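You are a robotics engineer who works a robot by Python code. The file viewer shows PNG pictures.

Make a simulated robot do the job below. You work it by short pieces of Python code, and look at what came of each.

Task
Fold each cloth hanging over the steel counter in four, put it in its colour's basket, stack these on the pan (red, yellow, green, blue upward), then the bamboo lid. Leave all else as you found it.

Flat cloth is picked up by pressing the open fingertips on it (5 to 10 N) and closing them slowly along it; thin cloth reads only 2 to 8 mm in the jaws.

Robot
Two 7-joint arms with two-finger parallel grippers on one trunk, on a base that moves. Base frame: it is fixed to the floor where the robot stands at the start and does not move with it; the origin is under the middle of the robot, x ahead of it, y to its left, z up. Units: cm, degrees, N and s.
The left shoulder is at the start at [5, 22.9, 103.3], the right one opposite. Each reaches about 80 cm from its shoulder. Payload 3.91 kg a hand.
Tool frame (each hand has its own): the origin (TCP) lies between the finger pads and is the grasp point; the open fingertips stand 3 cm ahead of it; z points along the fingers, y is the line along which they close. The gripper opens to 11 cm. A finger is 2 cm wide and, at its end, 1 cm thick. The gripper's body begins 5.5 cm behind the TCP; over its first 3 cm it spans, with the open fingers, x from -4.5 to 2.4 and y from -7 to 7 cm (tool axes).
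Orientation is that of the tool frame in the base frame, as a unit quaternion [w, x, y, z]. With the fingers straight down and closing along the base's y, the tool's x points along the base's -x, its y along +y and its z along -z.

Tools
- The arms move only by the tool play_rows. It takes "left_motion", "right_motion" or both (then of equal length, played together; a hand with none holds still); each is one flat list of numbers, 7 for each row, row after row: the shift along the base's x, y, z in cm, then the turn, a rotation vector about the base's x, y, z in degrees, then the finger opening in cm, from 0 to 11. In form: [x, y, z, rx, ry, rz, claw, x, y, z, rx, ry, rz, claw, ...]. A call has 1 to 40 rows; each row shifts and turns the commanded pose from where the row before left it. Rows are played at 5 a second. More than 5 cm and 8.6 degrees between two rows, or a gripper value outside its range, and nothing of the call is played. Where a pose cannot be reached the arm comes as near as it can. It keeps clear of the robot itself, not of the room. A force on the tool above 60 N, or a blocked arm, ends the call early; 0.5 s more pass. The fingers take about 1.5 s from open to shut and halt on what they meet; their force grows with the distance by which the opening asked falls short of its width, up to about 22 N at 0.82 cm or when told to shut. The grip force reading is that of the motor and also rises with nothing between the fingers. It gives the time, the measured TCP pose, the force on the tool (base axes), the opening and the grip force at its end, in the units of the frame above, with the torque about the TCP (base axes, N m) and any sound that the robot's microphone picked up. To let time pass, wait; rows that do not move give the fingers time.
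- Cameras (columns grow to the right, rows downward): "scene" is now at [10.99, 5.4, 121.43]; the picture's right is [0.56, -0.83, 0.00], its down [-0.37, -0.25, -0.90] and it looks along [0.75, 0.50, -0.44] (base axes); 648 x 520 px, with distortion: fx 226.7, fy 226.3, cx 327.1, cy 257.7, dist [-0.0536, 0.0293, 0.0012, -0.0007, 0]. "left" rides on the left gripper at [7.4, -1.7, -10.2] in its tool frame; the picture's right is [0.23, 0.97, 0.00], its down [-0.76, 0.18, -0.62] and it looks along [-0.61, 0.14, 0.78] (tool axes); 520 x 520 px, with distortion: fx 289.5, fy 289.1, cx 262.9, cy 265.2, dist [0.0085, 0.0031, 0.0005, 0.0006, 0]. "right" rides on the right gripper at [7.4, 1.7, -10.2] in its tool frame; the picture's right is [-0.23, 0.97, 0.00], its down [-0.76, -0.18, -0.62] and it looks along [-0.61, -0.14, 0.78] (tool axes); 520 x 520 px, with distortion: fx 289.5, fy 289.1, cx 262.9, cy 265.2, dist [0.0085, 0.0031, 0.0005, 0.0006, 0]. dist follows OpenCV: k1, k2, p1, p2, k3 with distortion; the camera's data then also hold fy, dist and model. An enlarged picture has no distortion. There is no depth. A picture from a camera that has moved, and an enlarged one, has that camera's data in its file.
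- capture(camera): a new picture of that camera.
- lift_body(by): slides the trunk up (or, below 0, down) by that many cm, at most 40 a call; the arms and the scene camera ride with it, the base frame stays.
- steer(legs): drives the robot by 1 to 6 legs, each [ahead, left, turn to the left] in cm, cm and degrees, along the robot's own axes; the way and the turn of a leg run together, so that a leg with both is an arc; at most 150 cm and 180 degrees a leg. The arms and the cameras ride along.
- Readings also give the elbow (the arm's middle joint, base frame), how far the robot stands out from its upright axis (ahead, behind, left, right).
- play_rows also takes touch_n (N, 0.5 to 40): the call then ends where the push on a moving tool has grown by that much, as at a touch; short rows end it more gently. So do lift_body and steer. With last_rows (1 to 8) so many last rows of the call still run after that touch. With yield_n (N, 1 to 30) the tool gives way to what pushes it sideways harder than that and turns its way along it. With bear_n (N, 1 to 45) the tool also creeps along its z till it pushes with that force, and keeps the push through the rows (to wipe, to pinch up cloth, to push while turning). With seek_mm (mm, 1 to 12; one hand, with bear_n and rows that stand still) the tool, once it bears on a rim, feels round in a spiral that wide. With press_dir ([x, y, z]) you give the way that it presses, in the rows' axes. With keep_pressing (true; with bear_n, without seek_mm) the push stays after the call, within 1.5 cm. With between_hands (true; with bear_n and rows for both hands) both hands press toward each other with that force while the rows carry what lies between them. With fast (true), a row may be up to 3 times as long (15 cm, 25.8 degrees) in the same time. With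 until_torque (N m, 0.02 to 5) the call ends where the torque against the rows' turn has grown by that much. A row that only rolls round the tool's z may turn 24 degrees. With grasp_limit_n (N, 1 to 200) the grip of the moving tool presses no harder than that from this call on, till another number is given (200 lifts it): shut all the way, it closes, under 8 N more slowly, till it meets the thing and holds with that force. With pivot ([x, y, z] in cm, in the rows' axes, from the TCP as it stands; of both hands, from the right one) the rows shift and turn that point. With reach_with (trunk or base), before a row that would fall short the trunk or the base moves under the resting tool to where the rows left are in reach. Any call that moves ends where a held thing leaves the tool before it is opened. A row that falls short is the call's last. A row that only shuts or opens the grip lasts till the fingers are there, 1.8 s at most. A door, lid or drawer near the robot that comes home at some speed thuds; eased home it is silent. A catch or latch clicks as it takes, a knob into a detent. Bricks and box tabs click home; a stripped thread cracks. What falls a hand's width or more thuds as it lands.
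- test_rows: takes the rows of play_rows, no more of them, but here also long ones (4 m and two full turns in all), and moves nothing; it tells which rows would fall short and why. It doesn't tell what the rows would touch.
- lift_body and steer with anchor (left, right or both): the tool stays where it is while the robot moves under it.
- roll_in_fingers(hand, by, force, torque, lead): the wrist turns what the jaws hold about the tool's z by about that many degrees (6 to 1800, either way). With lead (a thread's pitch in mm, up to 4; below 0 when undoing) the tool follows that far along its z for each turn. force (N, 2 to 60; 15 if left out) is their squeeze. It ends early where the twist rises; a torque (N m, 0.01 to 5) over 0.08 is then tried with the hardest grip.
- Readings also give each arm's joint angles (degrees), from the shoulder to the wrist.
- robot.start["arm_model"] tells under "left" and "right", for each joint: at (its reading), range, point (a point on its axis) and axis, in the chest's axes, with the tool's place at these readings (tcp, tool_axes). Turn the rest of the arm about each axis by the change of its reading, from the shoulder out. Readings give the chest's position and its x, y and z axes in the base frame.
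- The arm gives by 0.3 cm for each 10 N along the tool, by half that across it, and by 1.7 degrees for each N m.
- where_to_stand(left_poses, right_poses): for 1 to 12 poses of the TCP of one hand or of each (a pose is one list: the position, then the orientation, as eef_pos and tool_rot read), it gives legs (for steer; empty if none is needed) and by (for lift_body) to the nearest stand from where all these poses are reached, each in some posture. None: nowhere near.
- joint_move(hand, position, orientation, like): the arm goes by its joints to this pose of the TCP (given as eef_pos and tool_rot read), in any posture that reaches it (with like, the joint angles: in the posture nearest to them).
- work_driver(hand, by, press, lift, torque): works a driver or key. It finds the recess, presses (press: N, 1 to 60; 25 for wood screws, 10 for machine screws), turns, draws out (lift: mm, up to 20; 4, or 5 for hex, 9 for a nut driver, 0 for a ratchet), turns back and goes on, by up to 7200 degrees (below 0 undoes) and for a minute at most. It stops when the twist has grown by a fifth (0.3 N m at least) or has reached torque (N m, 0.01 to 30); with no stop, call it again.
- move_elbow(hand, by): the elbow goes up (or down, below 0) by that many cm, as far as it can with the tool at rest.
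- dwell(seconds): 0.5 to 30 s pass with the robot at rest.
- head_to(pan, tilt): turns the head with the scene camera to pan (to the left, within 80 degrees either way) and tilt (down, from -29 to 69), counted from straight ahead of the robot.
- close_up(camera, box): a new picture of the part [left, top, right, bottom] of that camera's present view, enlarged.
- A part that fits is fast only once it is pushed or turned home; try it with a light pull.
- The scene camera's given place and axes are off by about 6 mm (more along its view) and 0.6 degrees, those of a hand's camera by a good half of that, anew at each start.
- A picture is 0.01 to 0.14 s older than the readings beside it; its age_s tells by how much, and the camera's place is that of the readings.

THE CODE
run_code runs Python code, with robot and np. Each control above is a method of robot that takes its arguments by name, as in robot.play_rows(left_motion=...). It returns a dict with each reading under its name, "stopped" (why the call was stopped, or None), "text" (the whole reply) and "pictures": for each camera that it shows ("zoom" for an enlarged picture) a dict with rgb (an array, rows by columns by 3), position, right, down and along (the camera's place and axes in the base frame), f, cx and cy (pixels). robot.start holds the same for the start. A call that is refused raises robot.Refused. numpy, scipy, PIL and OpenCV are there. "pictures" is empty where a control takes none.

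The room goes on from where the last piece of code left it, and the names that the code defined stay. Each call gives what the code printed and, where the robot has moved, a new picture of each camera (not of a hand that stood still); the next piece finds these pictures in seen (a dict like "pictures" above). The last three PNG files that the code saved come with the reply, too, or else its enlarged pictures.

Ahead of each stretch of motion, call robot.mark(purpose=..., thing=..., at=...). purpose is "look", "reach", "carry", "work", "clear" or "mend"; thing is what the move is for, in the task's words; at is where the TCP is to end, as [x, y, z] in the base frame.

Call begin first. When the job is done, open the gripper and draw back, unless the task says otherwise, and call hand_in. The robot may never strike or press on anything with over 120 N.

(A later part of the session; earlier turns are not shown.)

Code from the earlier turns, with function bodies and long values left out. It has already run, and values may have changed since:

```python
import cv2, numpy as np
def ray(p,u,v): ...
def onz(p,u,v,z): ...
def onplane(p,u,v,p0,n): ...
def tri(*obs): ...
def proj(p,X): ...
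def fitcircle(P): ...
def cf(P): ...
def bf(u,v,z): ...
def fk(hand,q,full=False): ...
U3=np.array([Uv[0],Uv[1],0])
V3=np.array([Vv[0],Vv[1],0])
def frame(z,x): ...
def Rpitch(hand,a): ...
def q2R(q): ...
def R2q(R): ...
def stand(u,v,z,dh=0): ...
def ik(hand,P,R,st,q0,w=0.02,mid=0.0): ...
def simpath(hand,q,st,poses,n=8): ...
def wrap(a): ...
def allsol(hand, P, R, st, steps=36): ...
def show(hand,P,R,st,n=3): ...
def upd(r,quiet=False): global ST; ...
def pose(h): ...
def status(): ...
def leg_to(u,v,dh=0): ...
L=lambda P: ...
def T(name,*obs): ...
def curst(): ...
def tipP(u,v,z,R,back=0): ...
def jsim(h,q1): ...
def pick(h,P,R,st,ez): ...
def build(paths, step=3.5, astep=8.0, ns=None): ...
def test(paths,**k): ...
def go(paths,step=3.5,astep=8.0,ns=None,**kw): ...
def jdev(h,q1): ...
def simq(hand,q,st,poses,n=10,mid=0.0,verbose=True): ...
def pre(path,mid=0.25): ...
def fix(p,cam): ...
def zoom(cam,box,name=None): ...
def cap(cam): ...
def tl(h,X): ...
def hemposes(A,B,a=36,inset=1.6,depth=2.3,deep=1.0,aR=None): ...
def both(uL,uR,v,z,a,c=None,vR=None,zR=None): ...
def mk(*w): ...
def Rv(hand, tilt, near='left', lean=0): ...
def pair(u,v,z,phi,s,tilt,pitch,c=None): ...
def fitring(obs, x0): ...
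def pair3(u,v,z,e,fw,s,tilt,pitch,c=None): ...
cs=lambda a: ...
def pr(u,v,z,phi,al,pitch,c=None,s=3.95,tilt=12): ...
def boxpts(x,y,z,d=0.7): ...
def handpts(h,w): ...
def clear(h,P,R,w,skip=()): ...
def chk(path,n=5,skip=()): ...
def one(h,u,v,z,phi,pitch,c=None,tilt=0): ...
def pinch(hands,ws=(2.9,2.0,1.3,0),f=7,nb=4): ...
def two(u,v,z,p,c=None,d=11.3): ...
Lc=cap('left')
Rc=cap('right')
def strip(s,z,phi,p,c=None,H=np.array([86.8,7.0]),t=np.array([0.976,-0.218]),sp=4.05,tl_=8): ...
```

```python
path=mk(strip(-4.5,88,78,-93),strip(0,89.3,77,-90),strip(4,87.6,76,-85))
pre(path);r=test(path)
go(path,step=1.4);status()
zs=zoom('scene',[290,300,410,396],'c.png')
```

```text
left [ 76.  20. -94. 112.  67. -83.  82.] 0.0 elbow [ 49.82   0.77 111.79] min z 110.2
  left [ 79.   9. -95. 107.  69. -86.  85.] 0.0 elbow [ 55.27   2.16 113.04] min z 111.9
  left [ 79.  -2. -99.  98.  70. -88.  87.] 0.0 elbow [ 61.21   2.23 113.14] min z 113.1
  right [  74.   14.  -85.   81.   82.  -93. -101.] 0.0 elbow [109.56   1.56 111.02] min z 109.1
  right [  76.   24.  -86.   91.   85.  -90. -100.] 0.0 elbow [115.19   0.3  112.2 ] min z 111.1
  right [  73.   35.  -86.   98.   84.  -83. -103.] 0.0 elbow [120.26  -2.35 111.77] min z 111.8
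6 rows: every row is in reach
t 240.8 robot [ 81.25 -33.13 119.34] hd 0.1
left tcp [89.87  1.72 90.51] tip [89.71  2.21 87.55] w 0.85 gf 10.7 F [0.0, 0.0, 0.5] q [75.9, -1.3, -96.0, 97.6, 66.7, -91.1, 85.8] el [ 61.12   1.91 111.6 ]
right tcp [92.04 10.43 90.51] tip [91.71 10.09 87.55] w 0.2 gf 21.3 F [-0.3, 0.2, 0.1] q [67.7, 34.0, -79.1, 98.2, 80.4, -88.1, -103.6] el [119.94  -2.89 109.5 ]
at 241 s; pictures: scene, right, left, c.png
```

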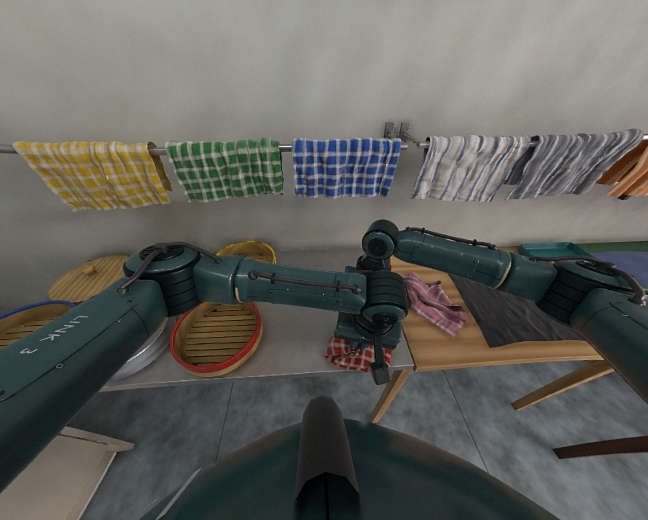

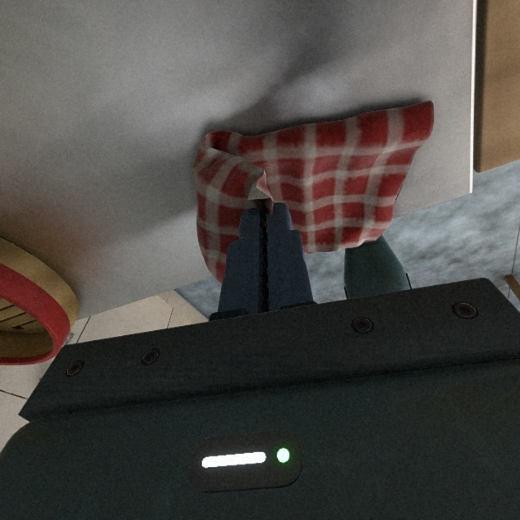

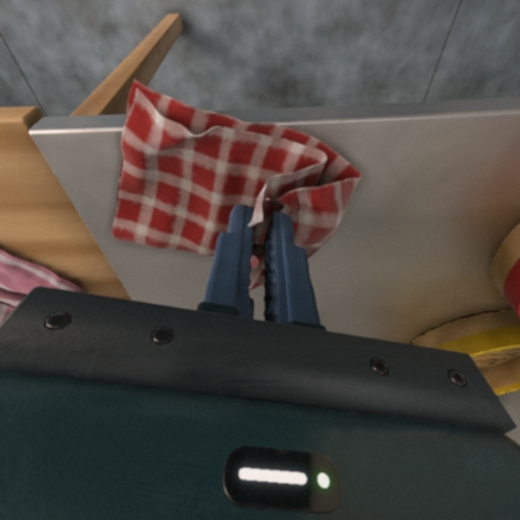

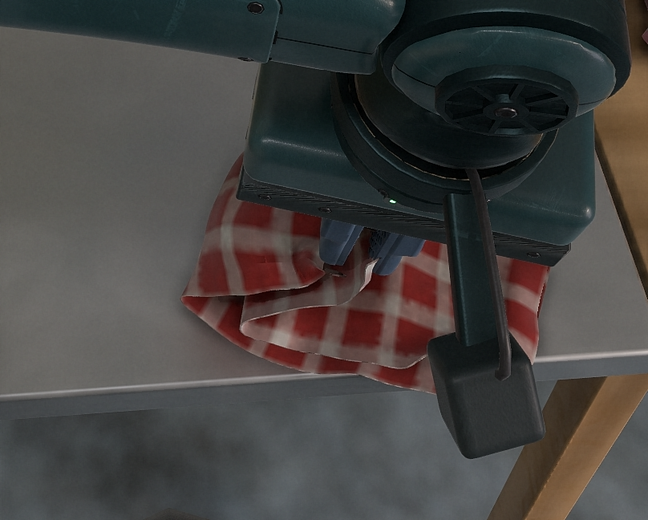

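```python
Lc=cap('left');Rc=cap('right')
h_=cf(onz(Lc,134,80,80.2));c_=cf(onz(Rc,432,101,80.8));print(h_,c_,cf(onz(Lc,113,236,80.8)),'kinks',cf(onz(Lc,360,177,80.8)),cf(onz(Rc,205,135,80.8)))
path=mk(strip(7.5,85.5,75,-82),strip(9.9,82.6,74,-80))
pre(path);r=test(path)
if 'short' not in r['text']:
    go(path,step=1.1);status()
    zs=zoom('scene',[300,300,420,396],'c.png')
```

```text
[96.17 -2.69 80.2 ] [101.55   9.25  80.8 ] [101.28   7.92  80.8 ] kinks [82.15  3.57 80.8 ] [88.67 13.44 80.8 ]
  left [  75.  -10. -100.   88.   67.  -90.   85.] 0.0 elbow [ 65.64   1.06 111.33] min z 111.3
  left [  72.  -16. -103.   80.   65.  -89.   83.] 0.0 elbow [ 68.79  -0.32 109.96] min z 110.0
  right [  65.   42.  -80.  102.   81.  -81. -108.] 0.0 elbow [123.53  -5.63 109.42] min z 109.4
  right [  62.   47.  -81.  102.   80.  -75. -111.] 0.0 elbow [125.42  -7.68 108.87] min z 108.9
4 rows: every row is in reach
t 242.9 robot [ 81.25 -33.13 119.36] hd 0.1
left tcp [95.71  0.45 85.56] tip [95.33  0.97 82.63] w 0.85 gf 11.2 F [-0.1, -0.3, 0.4] q [71.4, -15.7, -102.0, 79.8, 64.4, -89.4, 82.9] el [ 68.67  -0.35 109.61]
right tcp [98.23  8.94 85.47] tip [97.6   8.68 82.55] w 0.2 gf 22.1 F [-0.1, 0.4, 0.1] q [59.2, 46.6, -78.2, 102.1, 78.5, -76.7, -111.7] el [125.4   -8.07 108.1 ]
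at 243 s; pictures: scene, right, left, c.png
```

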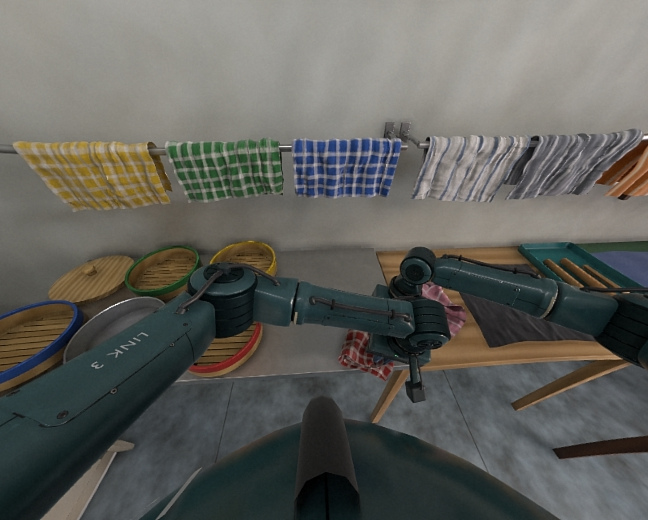

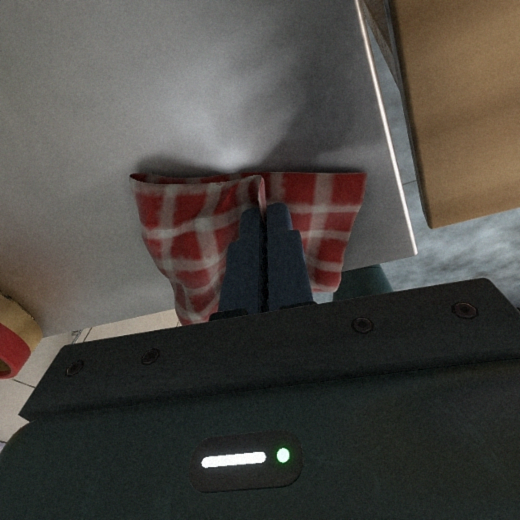

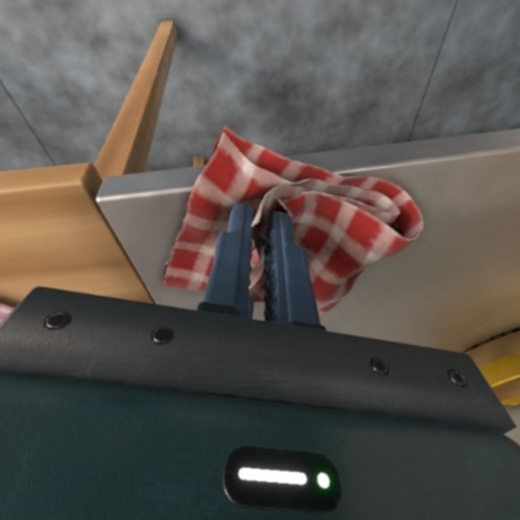

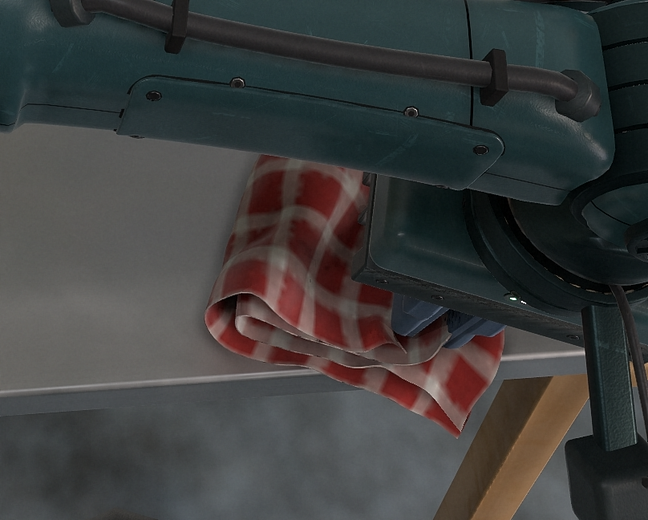

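```python
Lc=cap('left');Rc=cap('right')
T('hem corner',(Lc,224,128),(zs,458,436));T('crease corner',(Rc,366,173),(Lc,165,284));T('kink near',(Lc,423,222),(zs,205,317))
print('kink far',cf(onz(Rc,131,177,80.8)),'edge',cf(onz(Lc,195,185,80.3)),cf(onz(Lc,180,235,80.3)))
zl=zoom('left',[150,100,440,390],'a.png');zr=zoom('right',[115,110,385,380],'b.png')
```

```text
hem corner [96.47 -3.1  80.01] [0.05, 0.05]
crease corner [102.52   7.76  79.68] [0.14, 0.14]
kink near [86.11  1.72 82.68] [0.21, 0.21]
kink far [91.13 13.37 80.8 ] edge [98.36 -0.54 80.3 ] [99.97  2.72 80.3 ]
at 243 s; pictures: a.png, b.png
```

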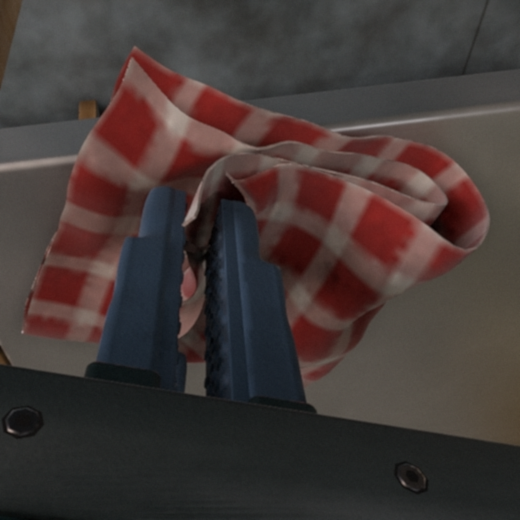

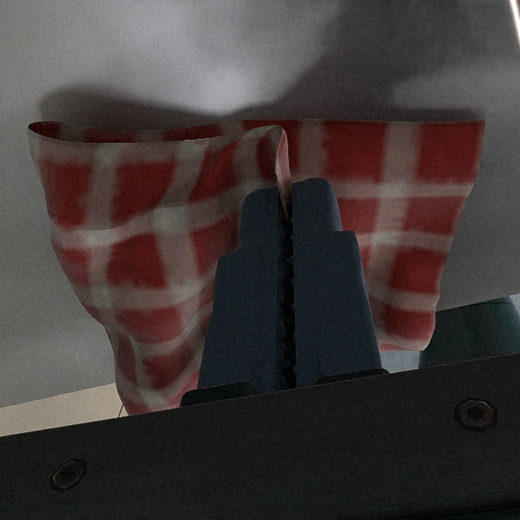

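```python
tt=np.array([0.9,-0.44]);Hc=np.array([97.3,4.3])
S_=lambda s,z,p,c=None,phi=64:strip(s,z,phi,p,c,H=Hc,t=tt)
path=mk(S_(0,82.0,-78),S_(0.1,82.0,-78,2.4),S_(2.6,82.3,-78,2.6),S_(3.6,85.5,-80,3.0))
pre(path);r=test(path)
if 'short' not in r['text']:
    robot.mark(purpose='clear',thing='red cloth',at=L(path['right'][-1][0]))
    go(path,step=[0.8,1,1.0,1.6],ns=[3,3,0,0]);status()
```

```text
left [  71.  -16. -104.   81.   62.  -89.   75.] 0.0 elbow [ 69.05  -0.57 109.53] min z 109.5
  left [  70.  -16. -103.   80.   61.  -89.   74.] 0.0 elbow [ 69.04  -0.72 109.11] min z 109.1
  left [  69.  -21. -102.   76.   61.  -91.   74.] 0.0 elbow [ 71.17  -1.79 108.74] min z 108.7
  left [ 71. -21. -98.  79.  63. -93.  75.] 0.0 elbow [ 71.17  -1.34 109.92] min z 108.8
  right [  57.   52.  -78.  106.   77.  -72. -103.] 0.0 elbow [127.32 -10.22 108.3 ] min z 108.1
  right [  57.   52.  -78.  106.   77.  -72. -103.] 0.0 elbow [127.4  -10.25 108.39] min z 108.3
  right [  56.   56.  -78.  109.   78.  -71. -105.] 0.0 elbow [128.99 -11.95 109.3 ] min z 108.5
  right [  60.   58.  -77.  112.   81.  -76. -104.] 0.0 elbow [129.62 -12.07 110.77] min z 109.4
5 rows: every row is in reach
t 251.0 robot [ 81.25 -33.13 119.36] hd 0.1
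left tcp [99.03 -1.49 88.38] tip [98.74 -0.88 85.46] w 2.96 gf 0.0 F [0.2, -0.8, 0.6] q [74.0, -21.1, -100.7, 78.9, 66.0, -90.5, 75.8] el [ 71.41  -1.02 111.31]
right tcp [102.98   6.55  88.48] tip [102.34   6.4   85.55] w 3.01 gf 0.1 F [0.0, 0.2, -0.1] q [58.3, 58.0, -74.7, 111.6, 80.6, -76.9, -104.1] el [129.57 -12.15 110.4 ]
at 251 s; pictures: scene, right, left
```

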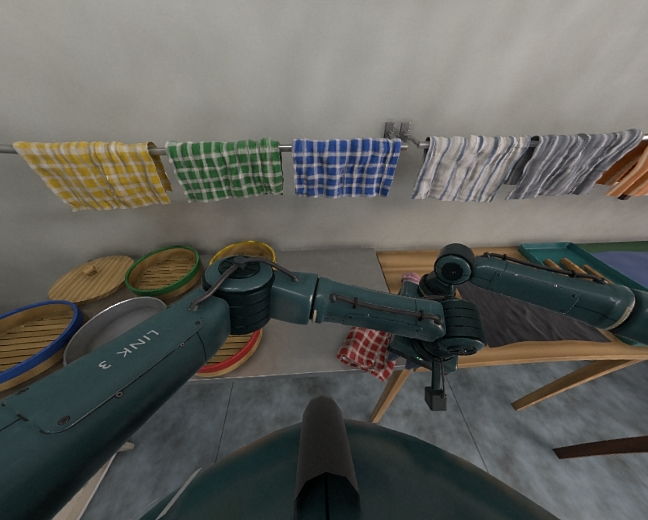

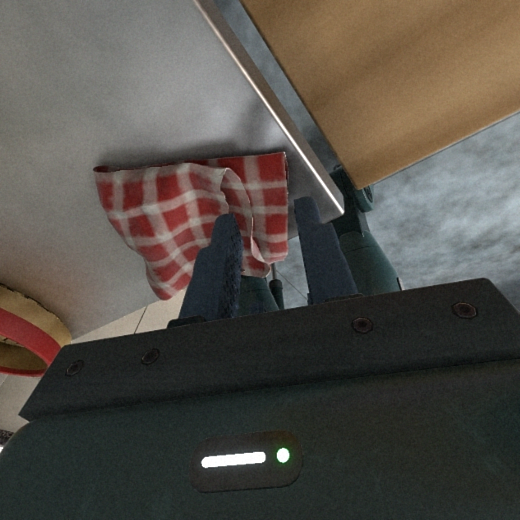

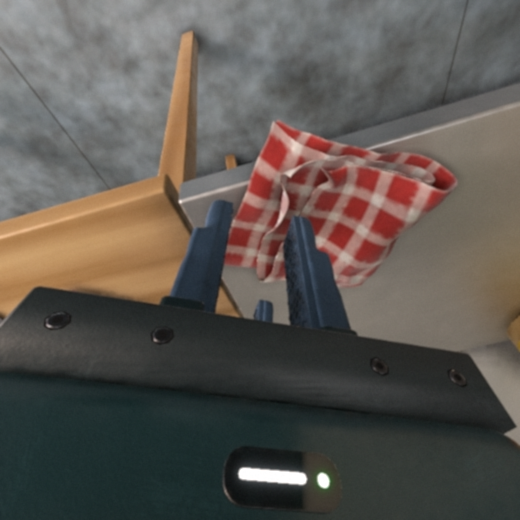

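```python
zl=zoom('left',[210,90,470,350],'a.png');zr=zoom('right',[80,110,320,350],'b.png');zs=zoom('scene',[325,315,415,387],'c.png')
```

```text
at 251 s; pictures: a.png, b.png, c.png
```

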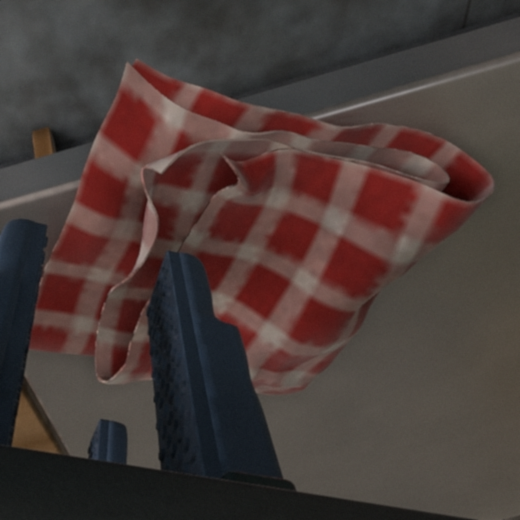

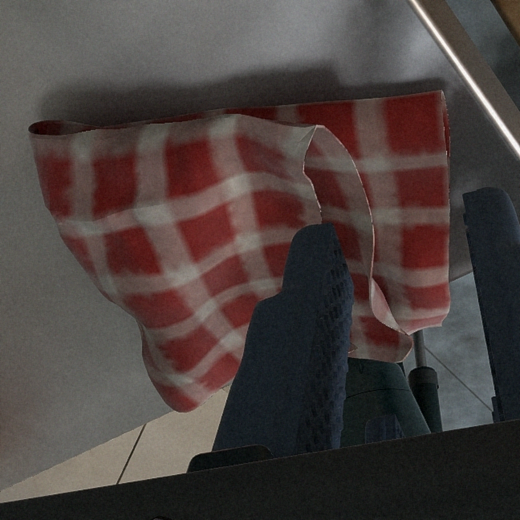

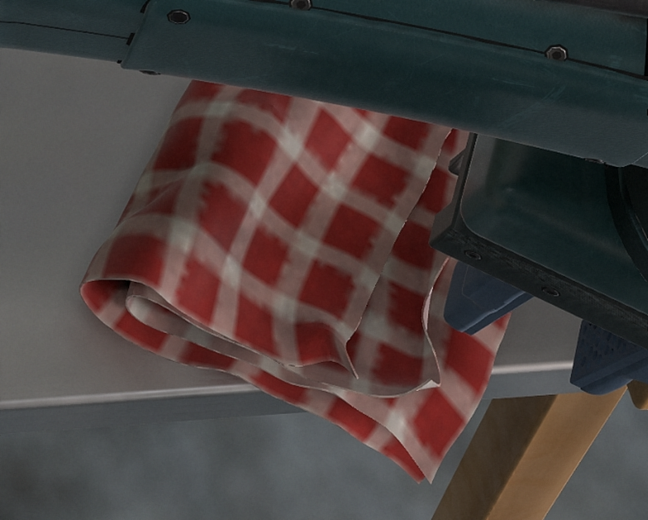

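```python
b0=T('bottom',(zs,428,483),(zl,130,62));b1=T('inner top',(zs,440,385),(zl,145,168));b2=T('outer top',(zs,356,378),(zl,224,156))
f1=T('far top',(zr,317,125),(zl,100,382));f0=cf(onz(zr,443,91,80.4));print('far bottom',f0)
k0=T('kink near',(zs,81,290),(zl,493,185));k1=T('apex',(zr,30,128),(zl,302,390))
print(np.linalg.norm(b0-b1),np.linalg.norm(b0-b2),np.linalg.norm(f1-f0))
```

```text
bottom [96.43 -3.19 79.45] [0.07, 0.07]
inner top [96.85 -1.21 81.98] [0.13, 0.13]
outer top [94.37 -0.56 81.42] [0.07, 0.07]
far top [100.31   8.68  81.28] [0.06, 0.06]
far bottom [103.46   7.15  80.4 ]
kink near [85.7   2.77 82.01] [0.06, 0.06]
apex [91.34 13.9  80.49] [0.31, 0.31]
3.23425306394808 3.8796427944496443 3.606743867876654
at 251 s; pictures: none, as the robot has not moved
```

```python
print('outer-top edge',[cf(onz(zr,u,v,81.8)) for u,v in[(303,170),(320,215)]],[cf(onz(zl,u,v,81.6)) for u,v in[(215,200),(185,245)]])
print('inner-top edge',[cf(onz(zr,u,v,81.3)) for u,v in[(355,165),(372,230),(372,280)]],[cf(onz(zl,u,v,81.4)) for u,v in[(150,200),(145,250),(108,295)]])
tt=np.array([0.89,-0.456]);Hc=np.array([94.9,5.3])
S_=lambda s,z,p,c=None,phi=62.6:strip(s,z,phi,p,c,H=Hc,t=tt,sp=3.7,tl_=12)
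path=mk(S_(2.6,83.5,-93,5.2),S_(2.6,81.4,-94,5.2))
pre(path);r=test(path)
if 'short' not in r['text']:
    robot.mark(purpose='mend',thing='red cloth',at=L(path['right'][-1][0]))
    go(path,step=[1.5,1.1],astep=6)
    go({'left':[(None,None,None)],'right':[(None,None,None)]},ns=[4],bear_n=3);status()
    zl=zoom('left',[150,90,400,340],'a.png');zr=zoom('right',[130,100,380,350],'b.png')
```

```text
outer-top edge [array([99.18,  8.04, 81.8 ]), array([98.45,  6.58, 81.8 ])] [array([94.77,  0.71, 81.6 ]), array([95.92,  2.18, 81.6 ])]
inner-top edge [array([100.3 ,   7.11,  81.3 ]), array([99.12,  4.98, 81.3 ]), array([97.66,  3.28, 81.3 ])] [array([96.77,  0.19, 81.4 ]), array([97.26,  2.1 , 81.4 ]), array([98.92,  3.68, 81.4 ])]
  left [  71.   -5. -100.   94.   60.  -77.   75.] 0.0 elbow [ 62.83   0.87 109.  ] min z 109.0
  left [  68.   -4. -100.   92.   57.  -75.   74.] 0.0 elbow [ 62.51   0.34 107.51] min z 107.5
  right [ 63.  43. -81.  99.  81. -89. -97.] 0.0 elbow [123.75  -6.12 108.74] min z 108.7
  right [ 63.  41. -84.  97.  80. -86. -97.] 0.0 elbow [123.18  -5.8  108.39] min z 108.4
3 rows: every row is in reach
t 253.9 robot [ 81.25 -33.13 119.37] hd 0.1
left tcp [95.08  0.42 83.98] tip [95.55  0.89 81.06] w 5.17 gf 0.0 F [-0.2, -0.4, 0.2] q [68.4, -4.1, -101.4, 91.5, 57.3, -74.0, 74.8] el [ 62.6    0.35 107.69]
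right tcp [98.96  7.95 83.89] tip [98.85  7.32 80.96] w 5.21 gf 0.0 F [-0.2, 0.1, 1.3] q [59.9, 40.9, -80.4, 96.6, 77.5, -87.6, -97.8] el [123.05  -6.24 107.32]
at 254 s; pictures: scene, right, left, a.png, b.png
```

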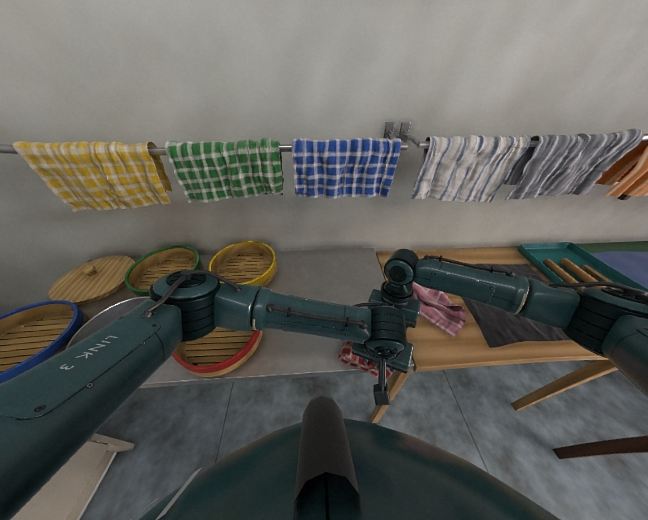

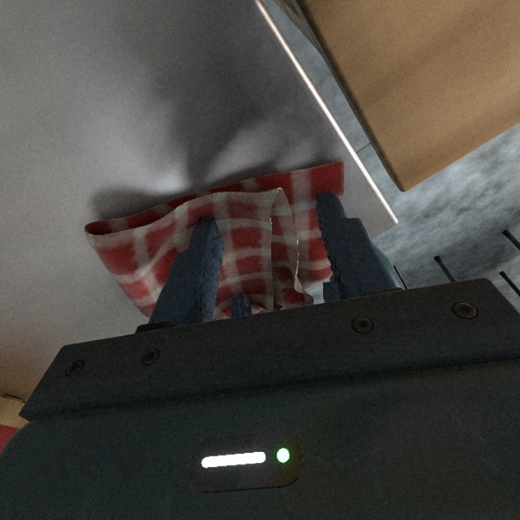

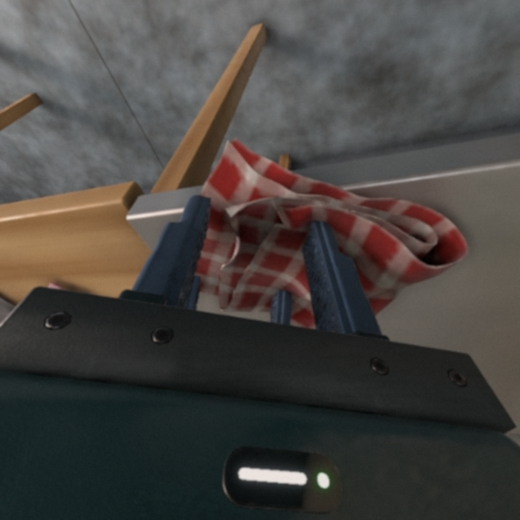

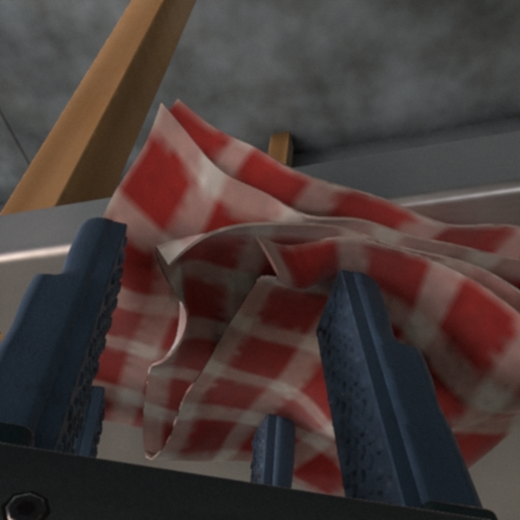

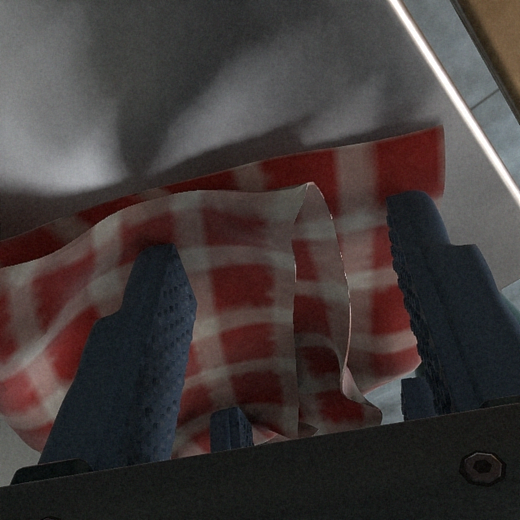

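```python
a=S_(2.4,80.8,-94,4.8);b=S_(0.6,80.75,-94,1.3);c=S_(0.1,80.75,-94,0)
path=mk(a,b,c,c)
for w in path['left']: w[0][2]-=0.1
go(path,ns=[1,5,1,2]);status()
go(mk(S_(-1,84.5,-93)),step=1.3);status()
zl=zoom('left',[150,90,400,340],'a.png');zr=zoom('right',[130,100,380,350],'b.png')
```

```text
t 255.9 robot [ 81.25 -33.13 119.37] hd 0.1
left tcp [92.82  1.48 83.5 ] tip [93.28  1.93 80.57] w 0.17 gf 21.7 F [0.0, -0.8, 2.0] q [68.6, -0.1, -101.6, 93.6, 57.4, -73.0, 72.5] el [ 60.39   0.66 107.71]
right tcp [96.82  9.15 83.64] tip [96.7   8.5  80.71] w 0.3 gf 3.4 F [-0.8, -0.2, 3.5] q [60.4, 36.2, -80.3, 92.2, 77.6, -88.2, -97.2] el [120.95  -4.91 106.8 ]
t 257.1 robot [ 81.25 -33.13 119.36] hd 0.1
left tcp [91.86  2.1  87.34] tip [92.29  2.58 84.41] w 0.17 gf 21.8 F [-0.2, -0.5, 0.3] q [72.2, 1.9, -98.2, 98.0, 60.5, -77.4, 72.9] el [ 59.39   1.43 109.6 ]
right tcp [95.78  9.72 87.45] tip [95.64  9.1  84.52] w 0.28 gf 3.3 F [-0.1, 0.4, -0.3] q [63.5, 35.8, -78.1, 94.5, 80.0, -91.9, -95.0] el [120.77  -4.14 108.  ]
at 257 s; pictures: scene, right, left, a.png, b.png
```

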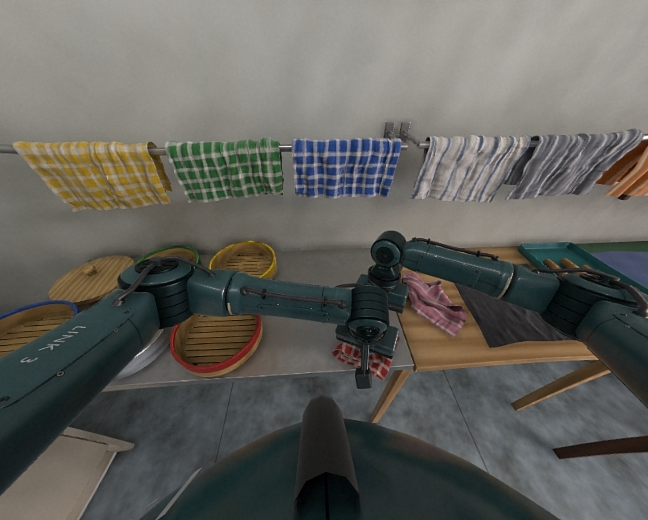

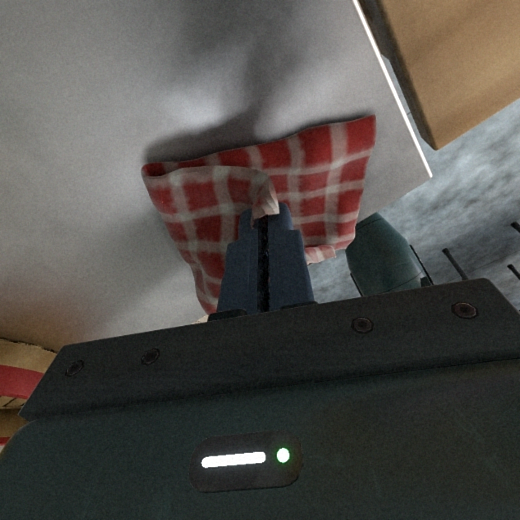

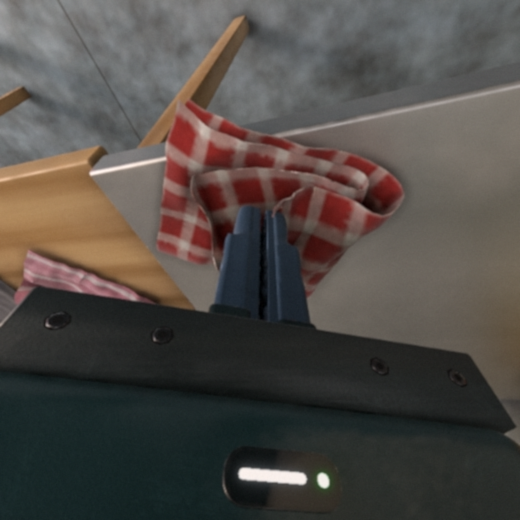

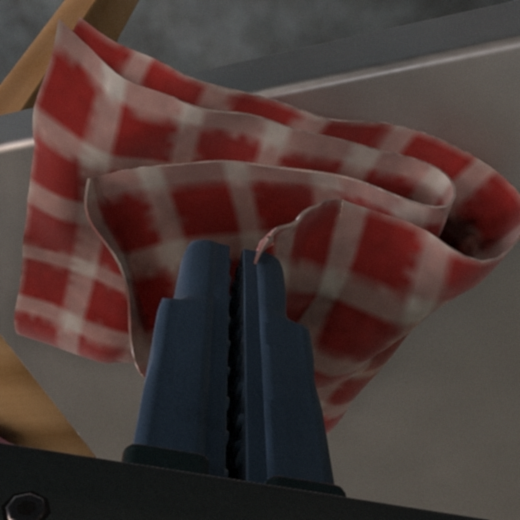

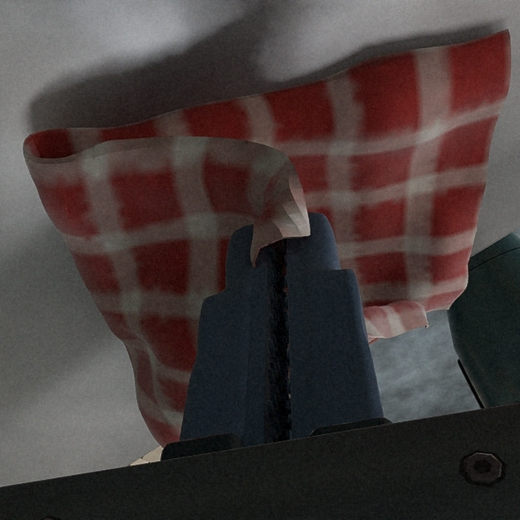

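```python
path=mk(S_(-3.5,88.5,-92),S_(-6,91.0,-90))
pre(path)
go(path,step=1.2);status()
zl=zoom('left',[110,60,410,360],'a.png');zr=zoom('right',[150,50,450,350],'b.png')
```

```text
left [ 77.   6. -95. 103.  65. -81.  72.] 0.0 elbow [ 57.41   2.14 112.17] min z 109.8
  left [ 81.   8. -94. 105.  69. -83.  71.] 0.0 elbow [ 55.8    2.48 114.37] min z 112.4
  right [ 69.  34. -79.  94.  85. -93. -93.] 0.0 elbow [119.69  -2.47 110.26] min z 108.2
  right [ 74.  31. -80.  92.  88. -92. -92.] 0.0 elbow [118.44  -1.21 112.01] min z 110.4
t 259.1 robot [ 81.25 -33.13 119.39] hd 0.1
left tcp [87.63  4.13 93.95] tip [87.9   4.68 91.01] w 0.17 gf 22.2 F [0.0, -0.6, 0.1] q [80.1, 8.4, -93.3, 105.2, 68.1, -84.1, 70.4] el [ 55.88   2.34 113.92]
right tcp [91.57 11.87 93.9 ] tip [91.29 11.31 90.97] w 0.28 gf 2.5 F [-0.2, 0.1, -0.3] q [69.3, 29.8, -74.0, 92.0, 84.4, -96.6, -92.6] el [117.95  -1.61 110.11]
at 259 s; pictures: scene, right, left, a.png, b.png
```

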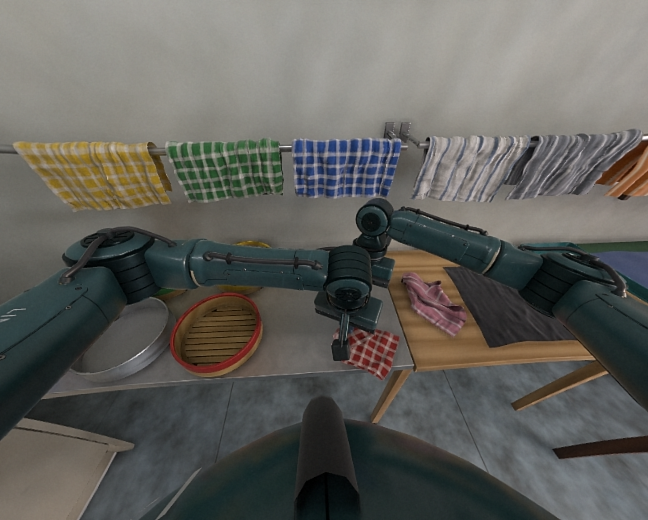

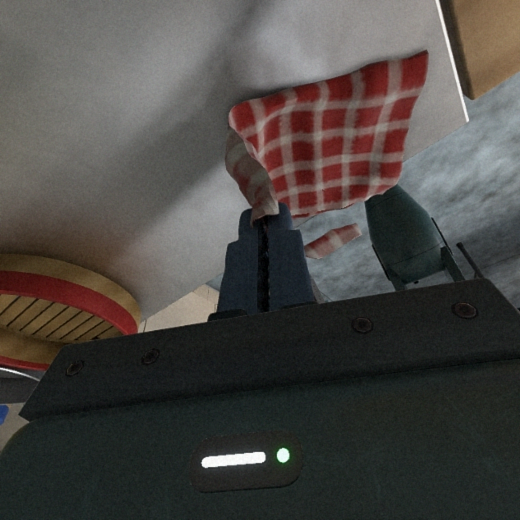

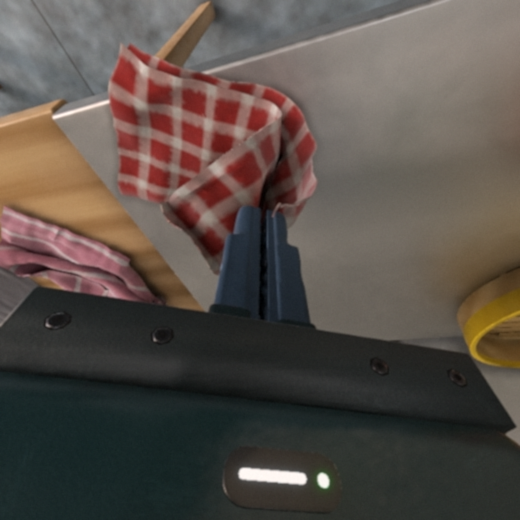

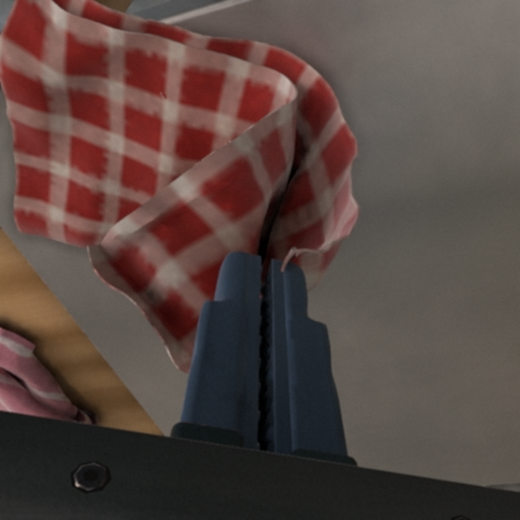

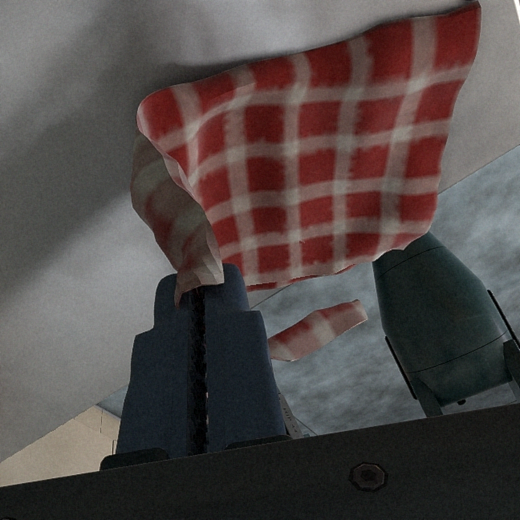

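```python
Hc=np.array([94.9,5.3])+[-6,-0.6]
path=mk(S_(-6.5,91.5,-90),S_(-2.5,89.0,-87),S_(0.6,85.3,-82),S_(2.0,82.4,-78))
pre(path);r=test(path)
go(path,step=[1.6,1.3,1.3,1.2]);status()
zl=zoom('left',[130,80,450,400],'a.png');zr=zoom('right',[100,80,420,400],'b.png')
```

```text
left [ 82.  21. -94. 116.  69. -82.  69.] 0.0 elbow [ 49.33   1.29 115.07] min z 114.1
  left [ 81.  11. -99. 112.  65. -84.  76.] 0.0 elbow [ 54.33   2.26 114.12] min z 114.1
  left [  78.    2. -104.  105.   61.  -85.   80.] 0.0 elbow [ 59.53   2.22 112.5 ] min z 112.5
  left [  75.   -4. -108.  100.   58.  -87.   81.] 0.0 elbow [ 62.63   1.55 110.94] min z 110.9
  right [ 73.  21. -79.  88.  86. -94. -87.] 0.0 elbow [113.31   0.7  111.16] min z 110.2
  right [ 71.  30. -81.  97.  85. -87. -87.] 0.0 elbow [118.05  -1.43 110.59] min z 110.6
  right [ 66.  38. -83. 103.  82. -78. -91.] 0.0 elbow [121.96  -4.38 109.29] min z 109.3
  right [ 62.  43. -84. 104.  80. -71. -95.] 0.0 elbow [123.8   -6.41 108.21] min z 108.2
7 rows: every row is in reach
t 262.9 robot [ 81.25 -33.13 119.4 ] hd 0.1
left tcp [89.3  -0.22 85.21] tip [89.06  0.61 82.34] w 0.17 gf 22.0 F [-0.4, -0.4, 0.2] q [73.3, -3.6, -106.1, 99.4, 56.6, -88.0, 80.3] el [ 62.27   1.32 110.  ]
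right tcp [93.26  7.37 85.28] tip [92.44  7.12 82.41] w 0.28 gf 3.1 F [-0.2, 0.1, 0.0] q [55.2, 42.0, -75.4, 104.3, 75.8, -75.8, -95.9] el [123.57  -7.58 105.89]
at 263 s; pictures: scene, right, left, a.png, b.png
```

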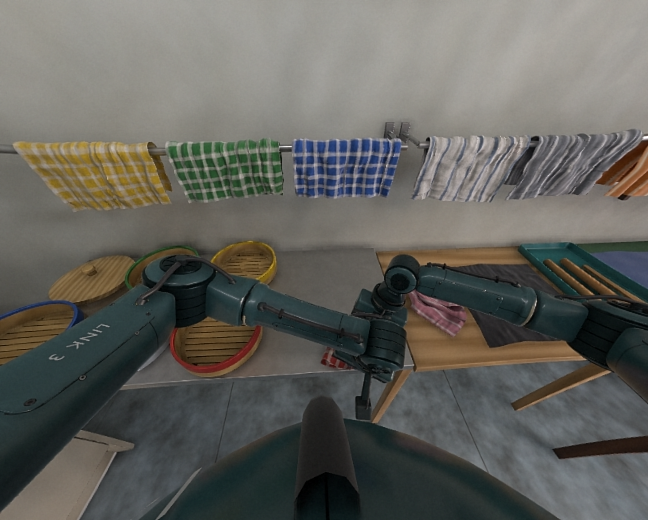

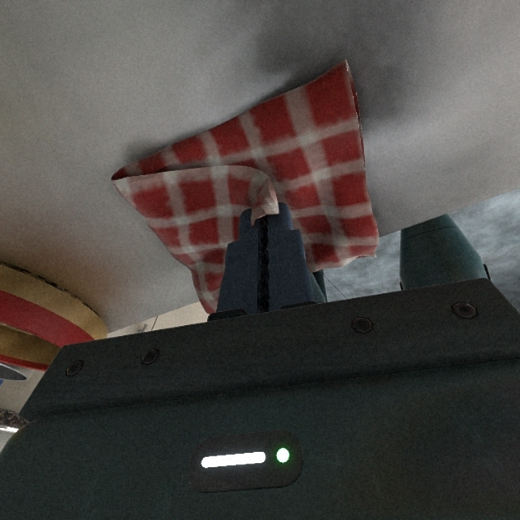

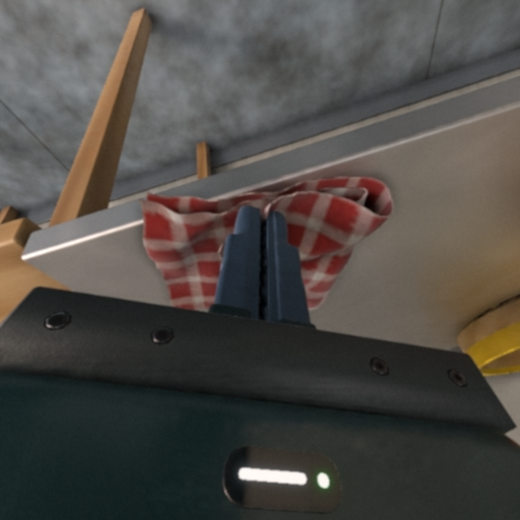

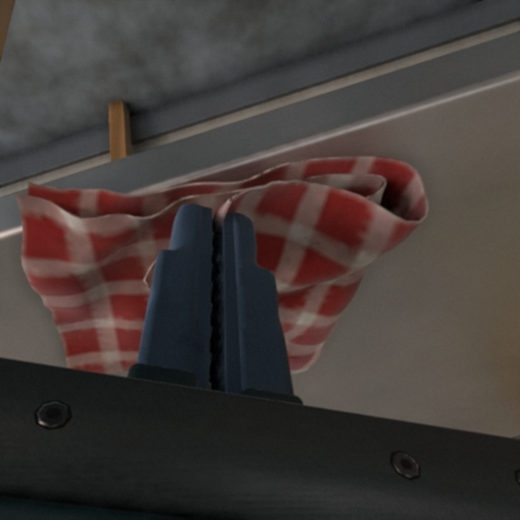

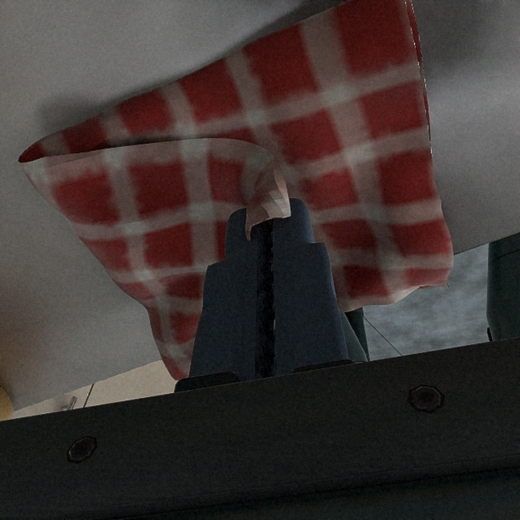

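```python
Lc=cap('left');Rc=cap('right')
fr=cf(onz(Rc,347,60,80.5));ap=T('apex',(Rc,112,178),(Lc,315,308));nr=T('near right',(Lc,144,200),(Rc,377,254));kn=T('kink',(Lc,392,205),(Rc,210,313))
print('far right',fr,np.linalg.norm(fr-ap),np.degrees(np.arctan2(*(fr-ap)[[1,0]])),np.degrees(np.arctan2(*(fr-nr)[[1,0]])))
```

```text
apex [86.87 13.42 81.39] [0.24, 0.24]
near right [94.88 -1.1  79.45] [0.05, 0.05]
kink [82.    1.78 82.51] [0.22, 0.22]
far right [98.84 10.58 80.5 ] 12.33950264113319 -13.336756175142602 71.28661079900233
at 263 s; pictures: none, as the robot has not moved
```

```python
path=mk(pair(92.6,5.4,84.6,73,3.7,12,-80),pair(93.9,6.1,83.6,76,3.7,12,-78),pair(94.1,6.1,82.2,76,3.7,12,-78))
pre(path);r=test(path)
go(path,step=1.1,astep=5);status()
zl=zoom('left',[130,80,450,400],'a.png');zr=zoom('right',[100,80,420,400],'b.png')
```

```text
left [  74.   -8. -101.   93.   61.  -91.   86.] 0.0 elbow [ 64.45   1.12 110.53] min z 110.0
  left [  73.  -12. -102.   85.   61.  -92.   86.] 0.0 elbow [ 66.9    0.41 110.23] min z 110.2
  left [  71.  -13. -104.   83.   60.  -90.   86.] 0.0 elbow [ 67.19   0.06 109.46] min z 109.5
  right [  61.   40.  -76.   99.   82.  -82. -109.] 0.0 elbow [122.65  -5.73 107.66] min z 106.1
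  right [  61.   41.  -77.   96.   84.  -79. -116.] 0.0 elbow [123.19  -6.14 107.75] min z 107.7
  right [  60.   41.  -79.   95.   83.  -78. -117.] 0.0 elbow [123.13  -6.24 107.47] min z 107.5
4 rows: every row is in reach
t 264.9 robot [ 81.25 -33.13 119.4 ] hd 0.1
left tcp [93.61  1.66 85.08] tip [93.17  2.43 82.21] w 0.17 gf 21.7 F [-0.7, -0.2, 0.2] q [70.5, -12.6, -102.8, 83.7, 58.6, -91.2, 85.3] el [ 67.1   -0.06 109.  ]
right tcp [95.75 10.15 85.05] tip [94.99  9.68 82.19] w 0.28 gf 3.6 F [0.0, 0.3, 0.0] q [57.5, 40.6, -74.8, 94.6, 81.9, -79.5, -117.2] el [122.92  -6.61 106.48]
at 265 s; pictures: scene, right, left, a.png, b.png
```

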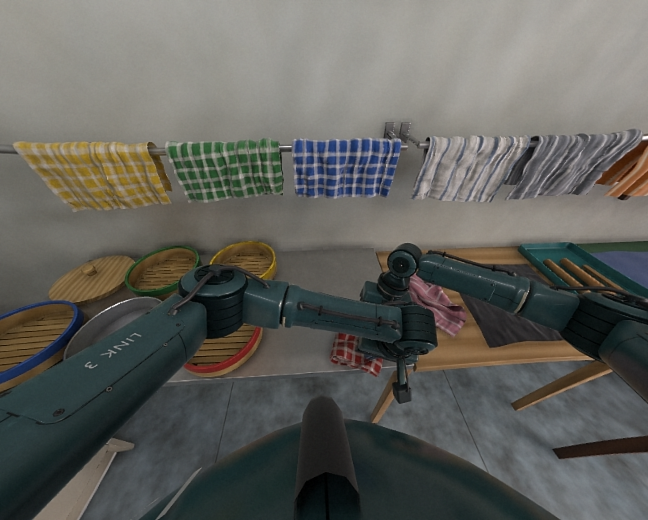

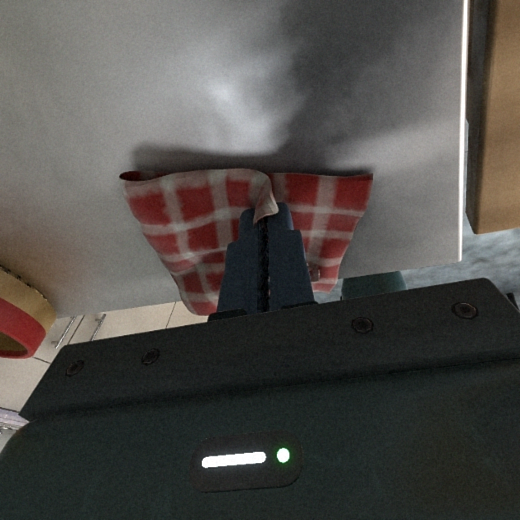

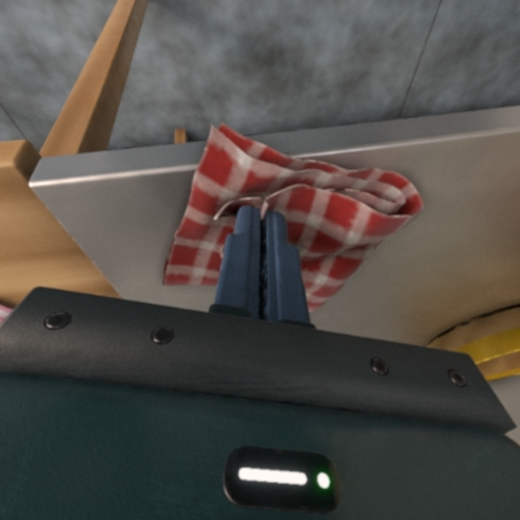

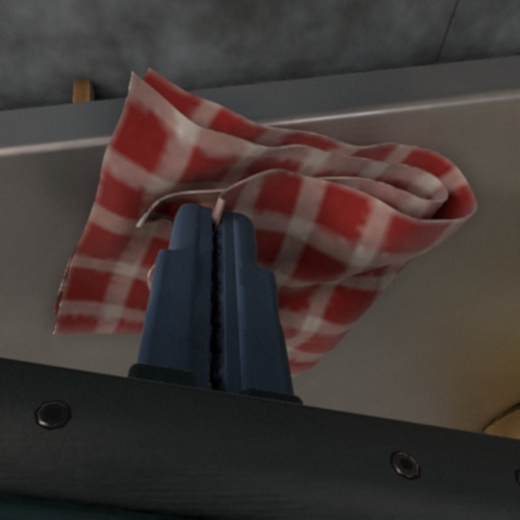

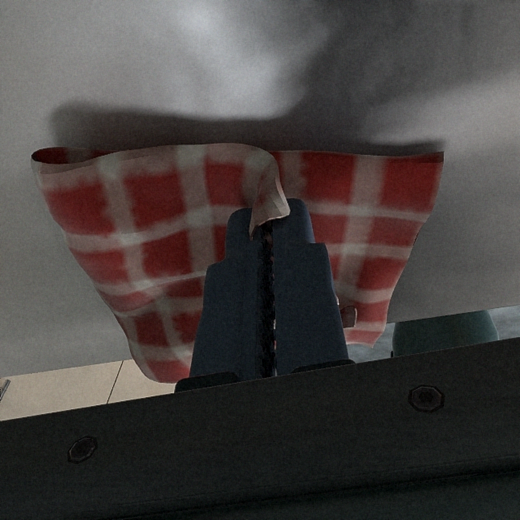

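```python
robot.mark(purpose='work',thing='red cloth',at=L(pair(94,1,81,76,3.7,12,-78)[1][0]))
w=pair(94.3,6.05,81.3,76,3.7,12,-78)
go(mk(w),ns=[1])
go({'right':[(None,None,None)]},ns=[5],bear_n=3);status()
d=-4.8*V3-1.0*U3
go({'left':[(pose('left')[0]+d+[0,0,0.3],None,None)],'right':[(pose('right')[0]+d,None,None)]},step=0.9);status()
zs=zoom('scene',[315,320,425,408],'c.png')
```

```text
t 267.1 robot [ 81.25 -33.13 119.4 ] hd 0.1
left tcp [93.87  1.67 84.2 ] tip [93.43  2.41 81.33] w 0.17 gf 21.9 F [-0.4, -0.6, 0.5] q [69.4, -13.2, -103.2, 81.8, 58.3, -90.4, 84.9] el [ 67.43  -0.39 108.49]
right tcp [95.76  9.99 83.68] tip [95.03  9.54 80.81] w 0.28 gf 3.0 F [0.2, 0.2, 2.2] q [56.4, 40.2, -75.6, 94.0, 80.2, -78.2, -117.8] el [122.78  -6.78 106.01]
t 268.7 robot [ 81.25 -33.13 119.33] hd 0.1
left tcp [92.85 -3.12 84.46] tip [92.4  -2.38 81.59] w 0.17 gf 21.6 F [0.0, -0.4, 0.5] q [68.7, -12.6, -104.8, 91.2, 57.8, -93.9, 93.3] el [ 67.09  -0.46 107.99]
right tcp [94.75  5.21 83.63] tip [94.02  4.76 80.76] w 0.28 gf 3.3 F [0.6, 0.2, 3.5] q [53.6, 43.6, -76.6, 105.0, 76.7, -77.1, -110.0] el [124.22  -8.42 105.59]
at 269 s; pictures: scene, right, left, c.png
```

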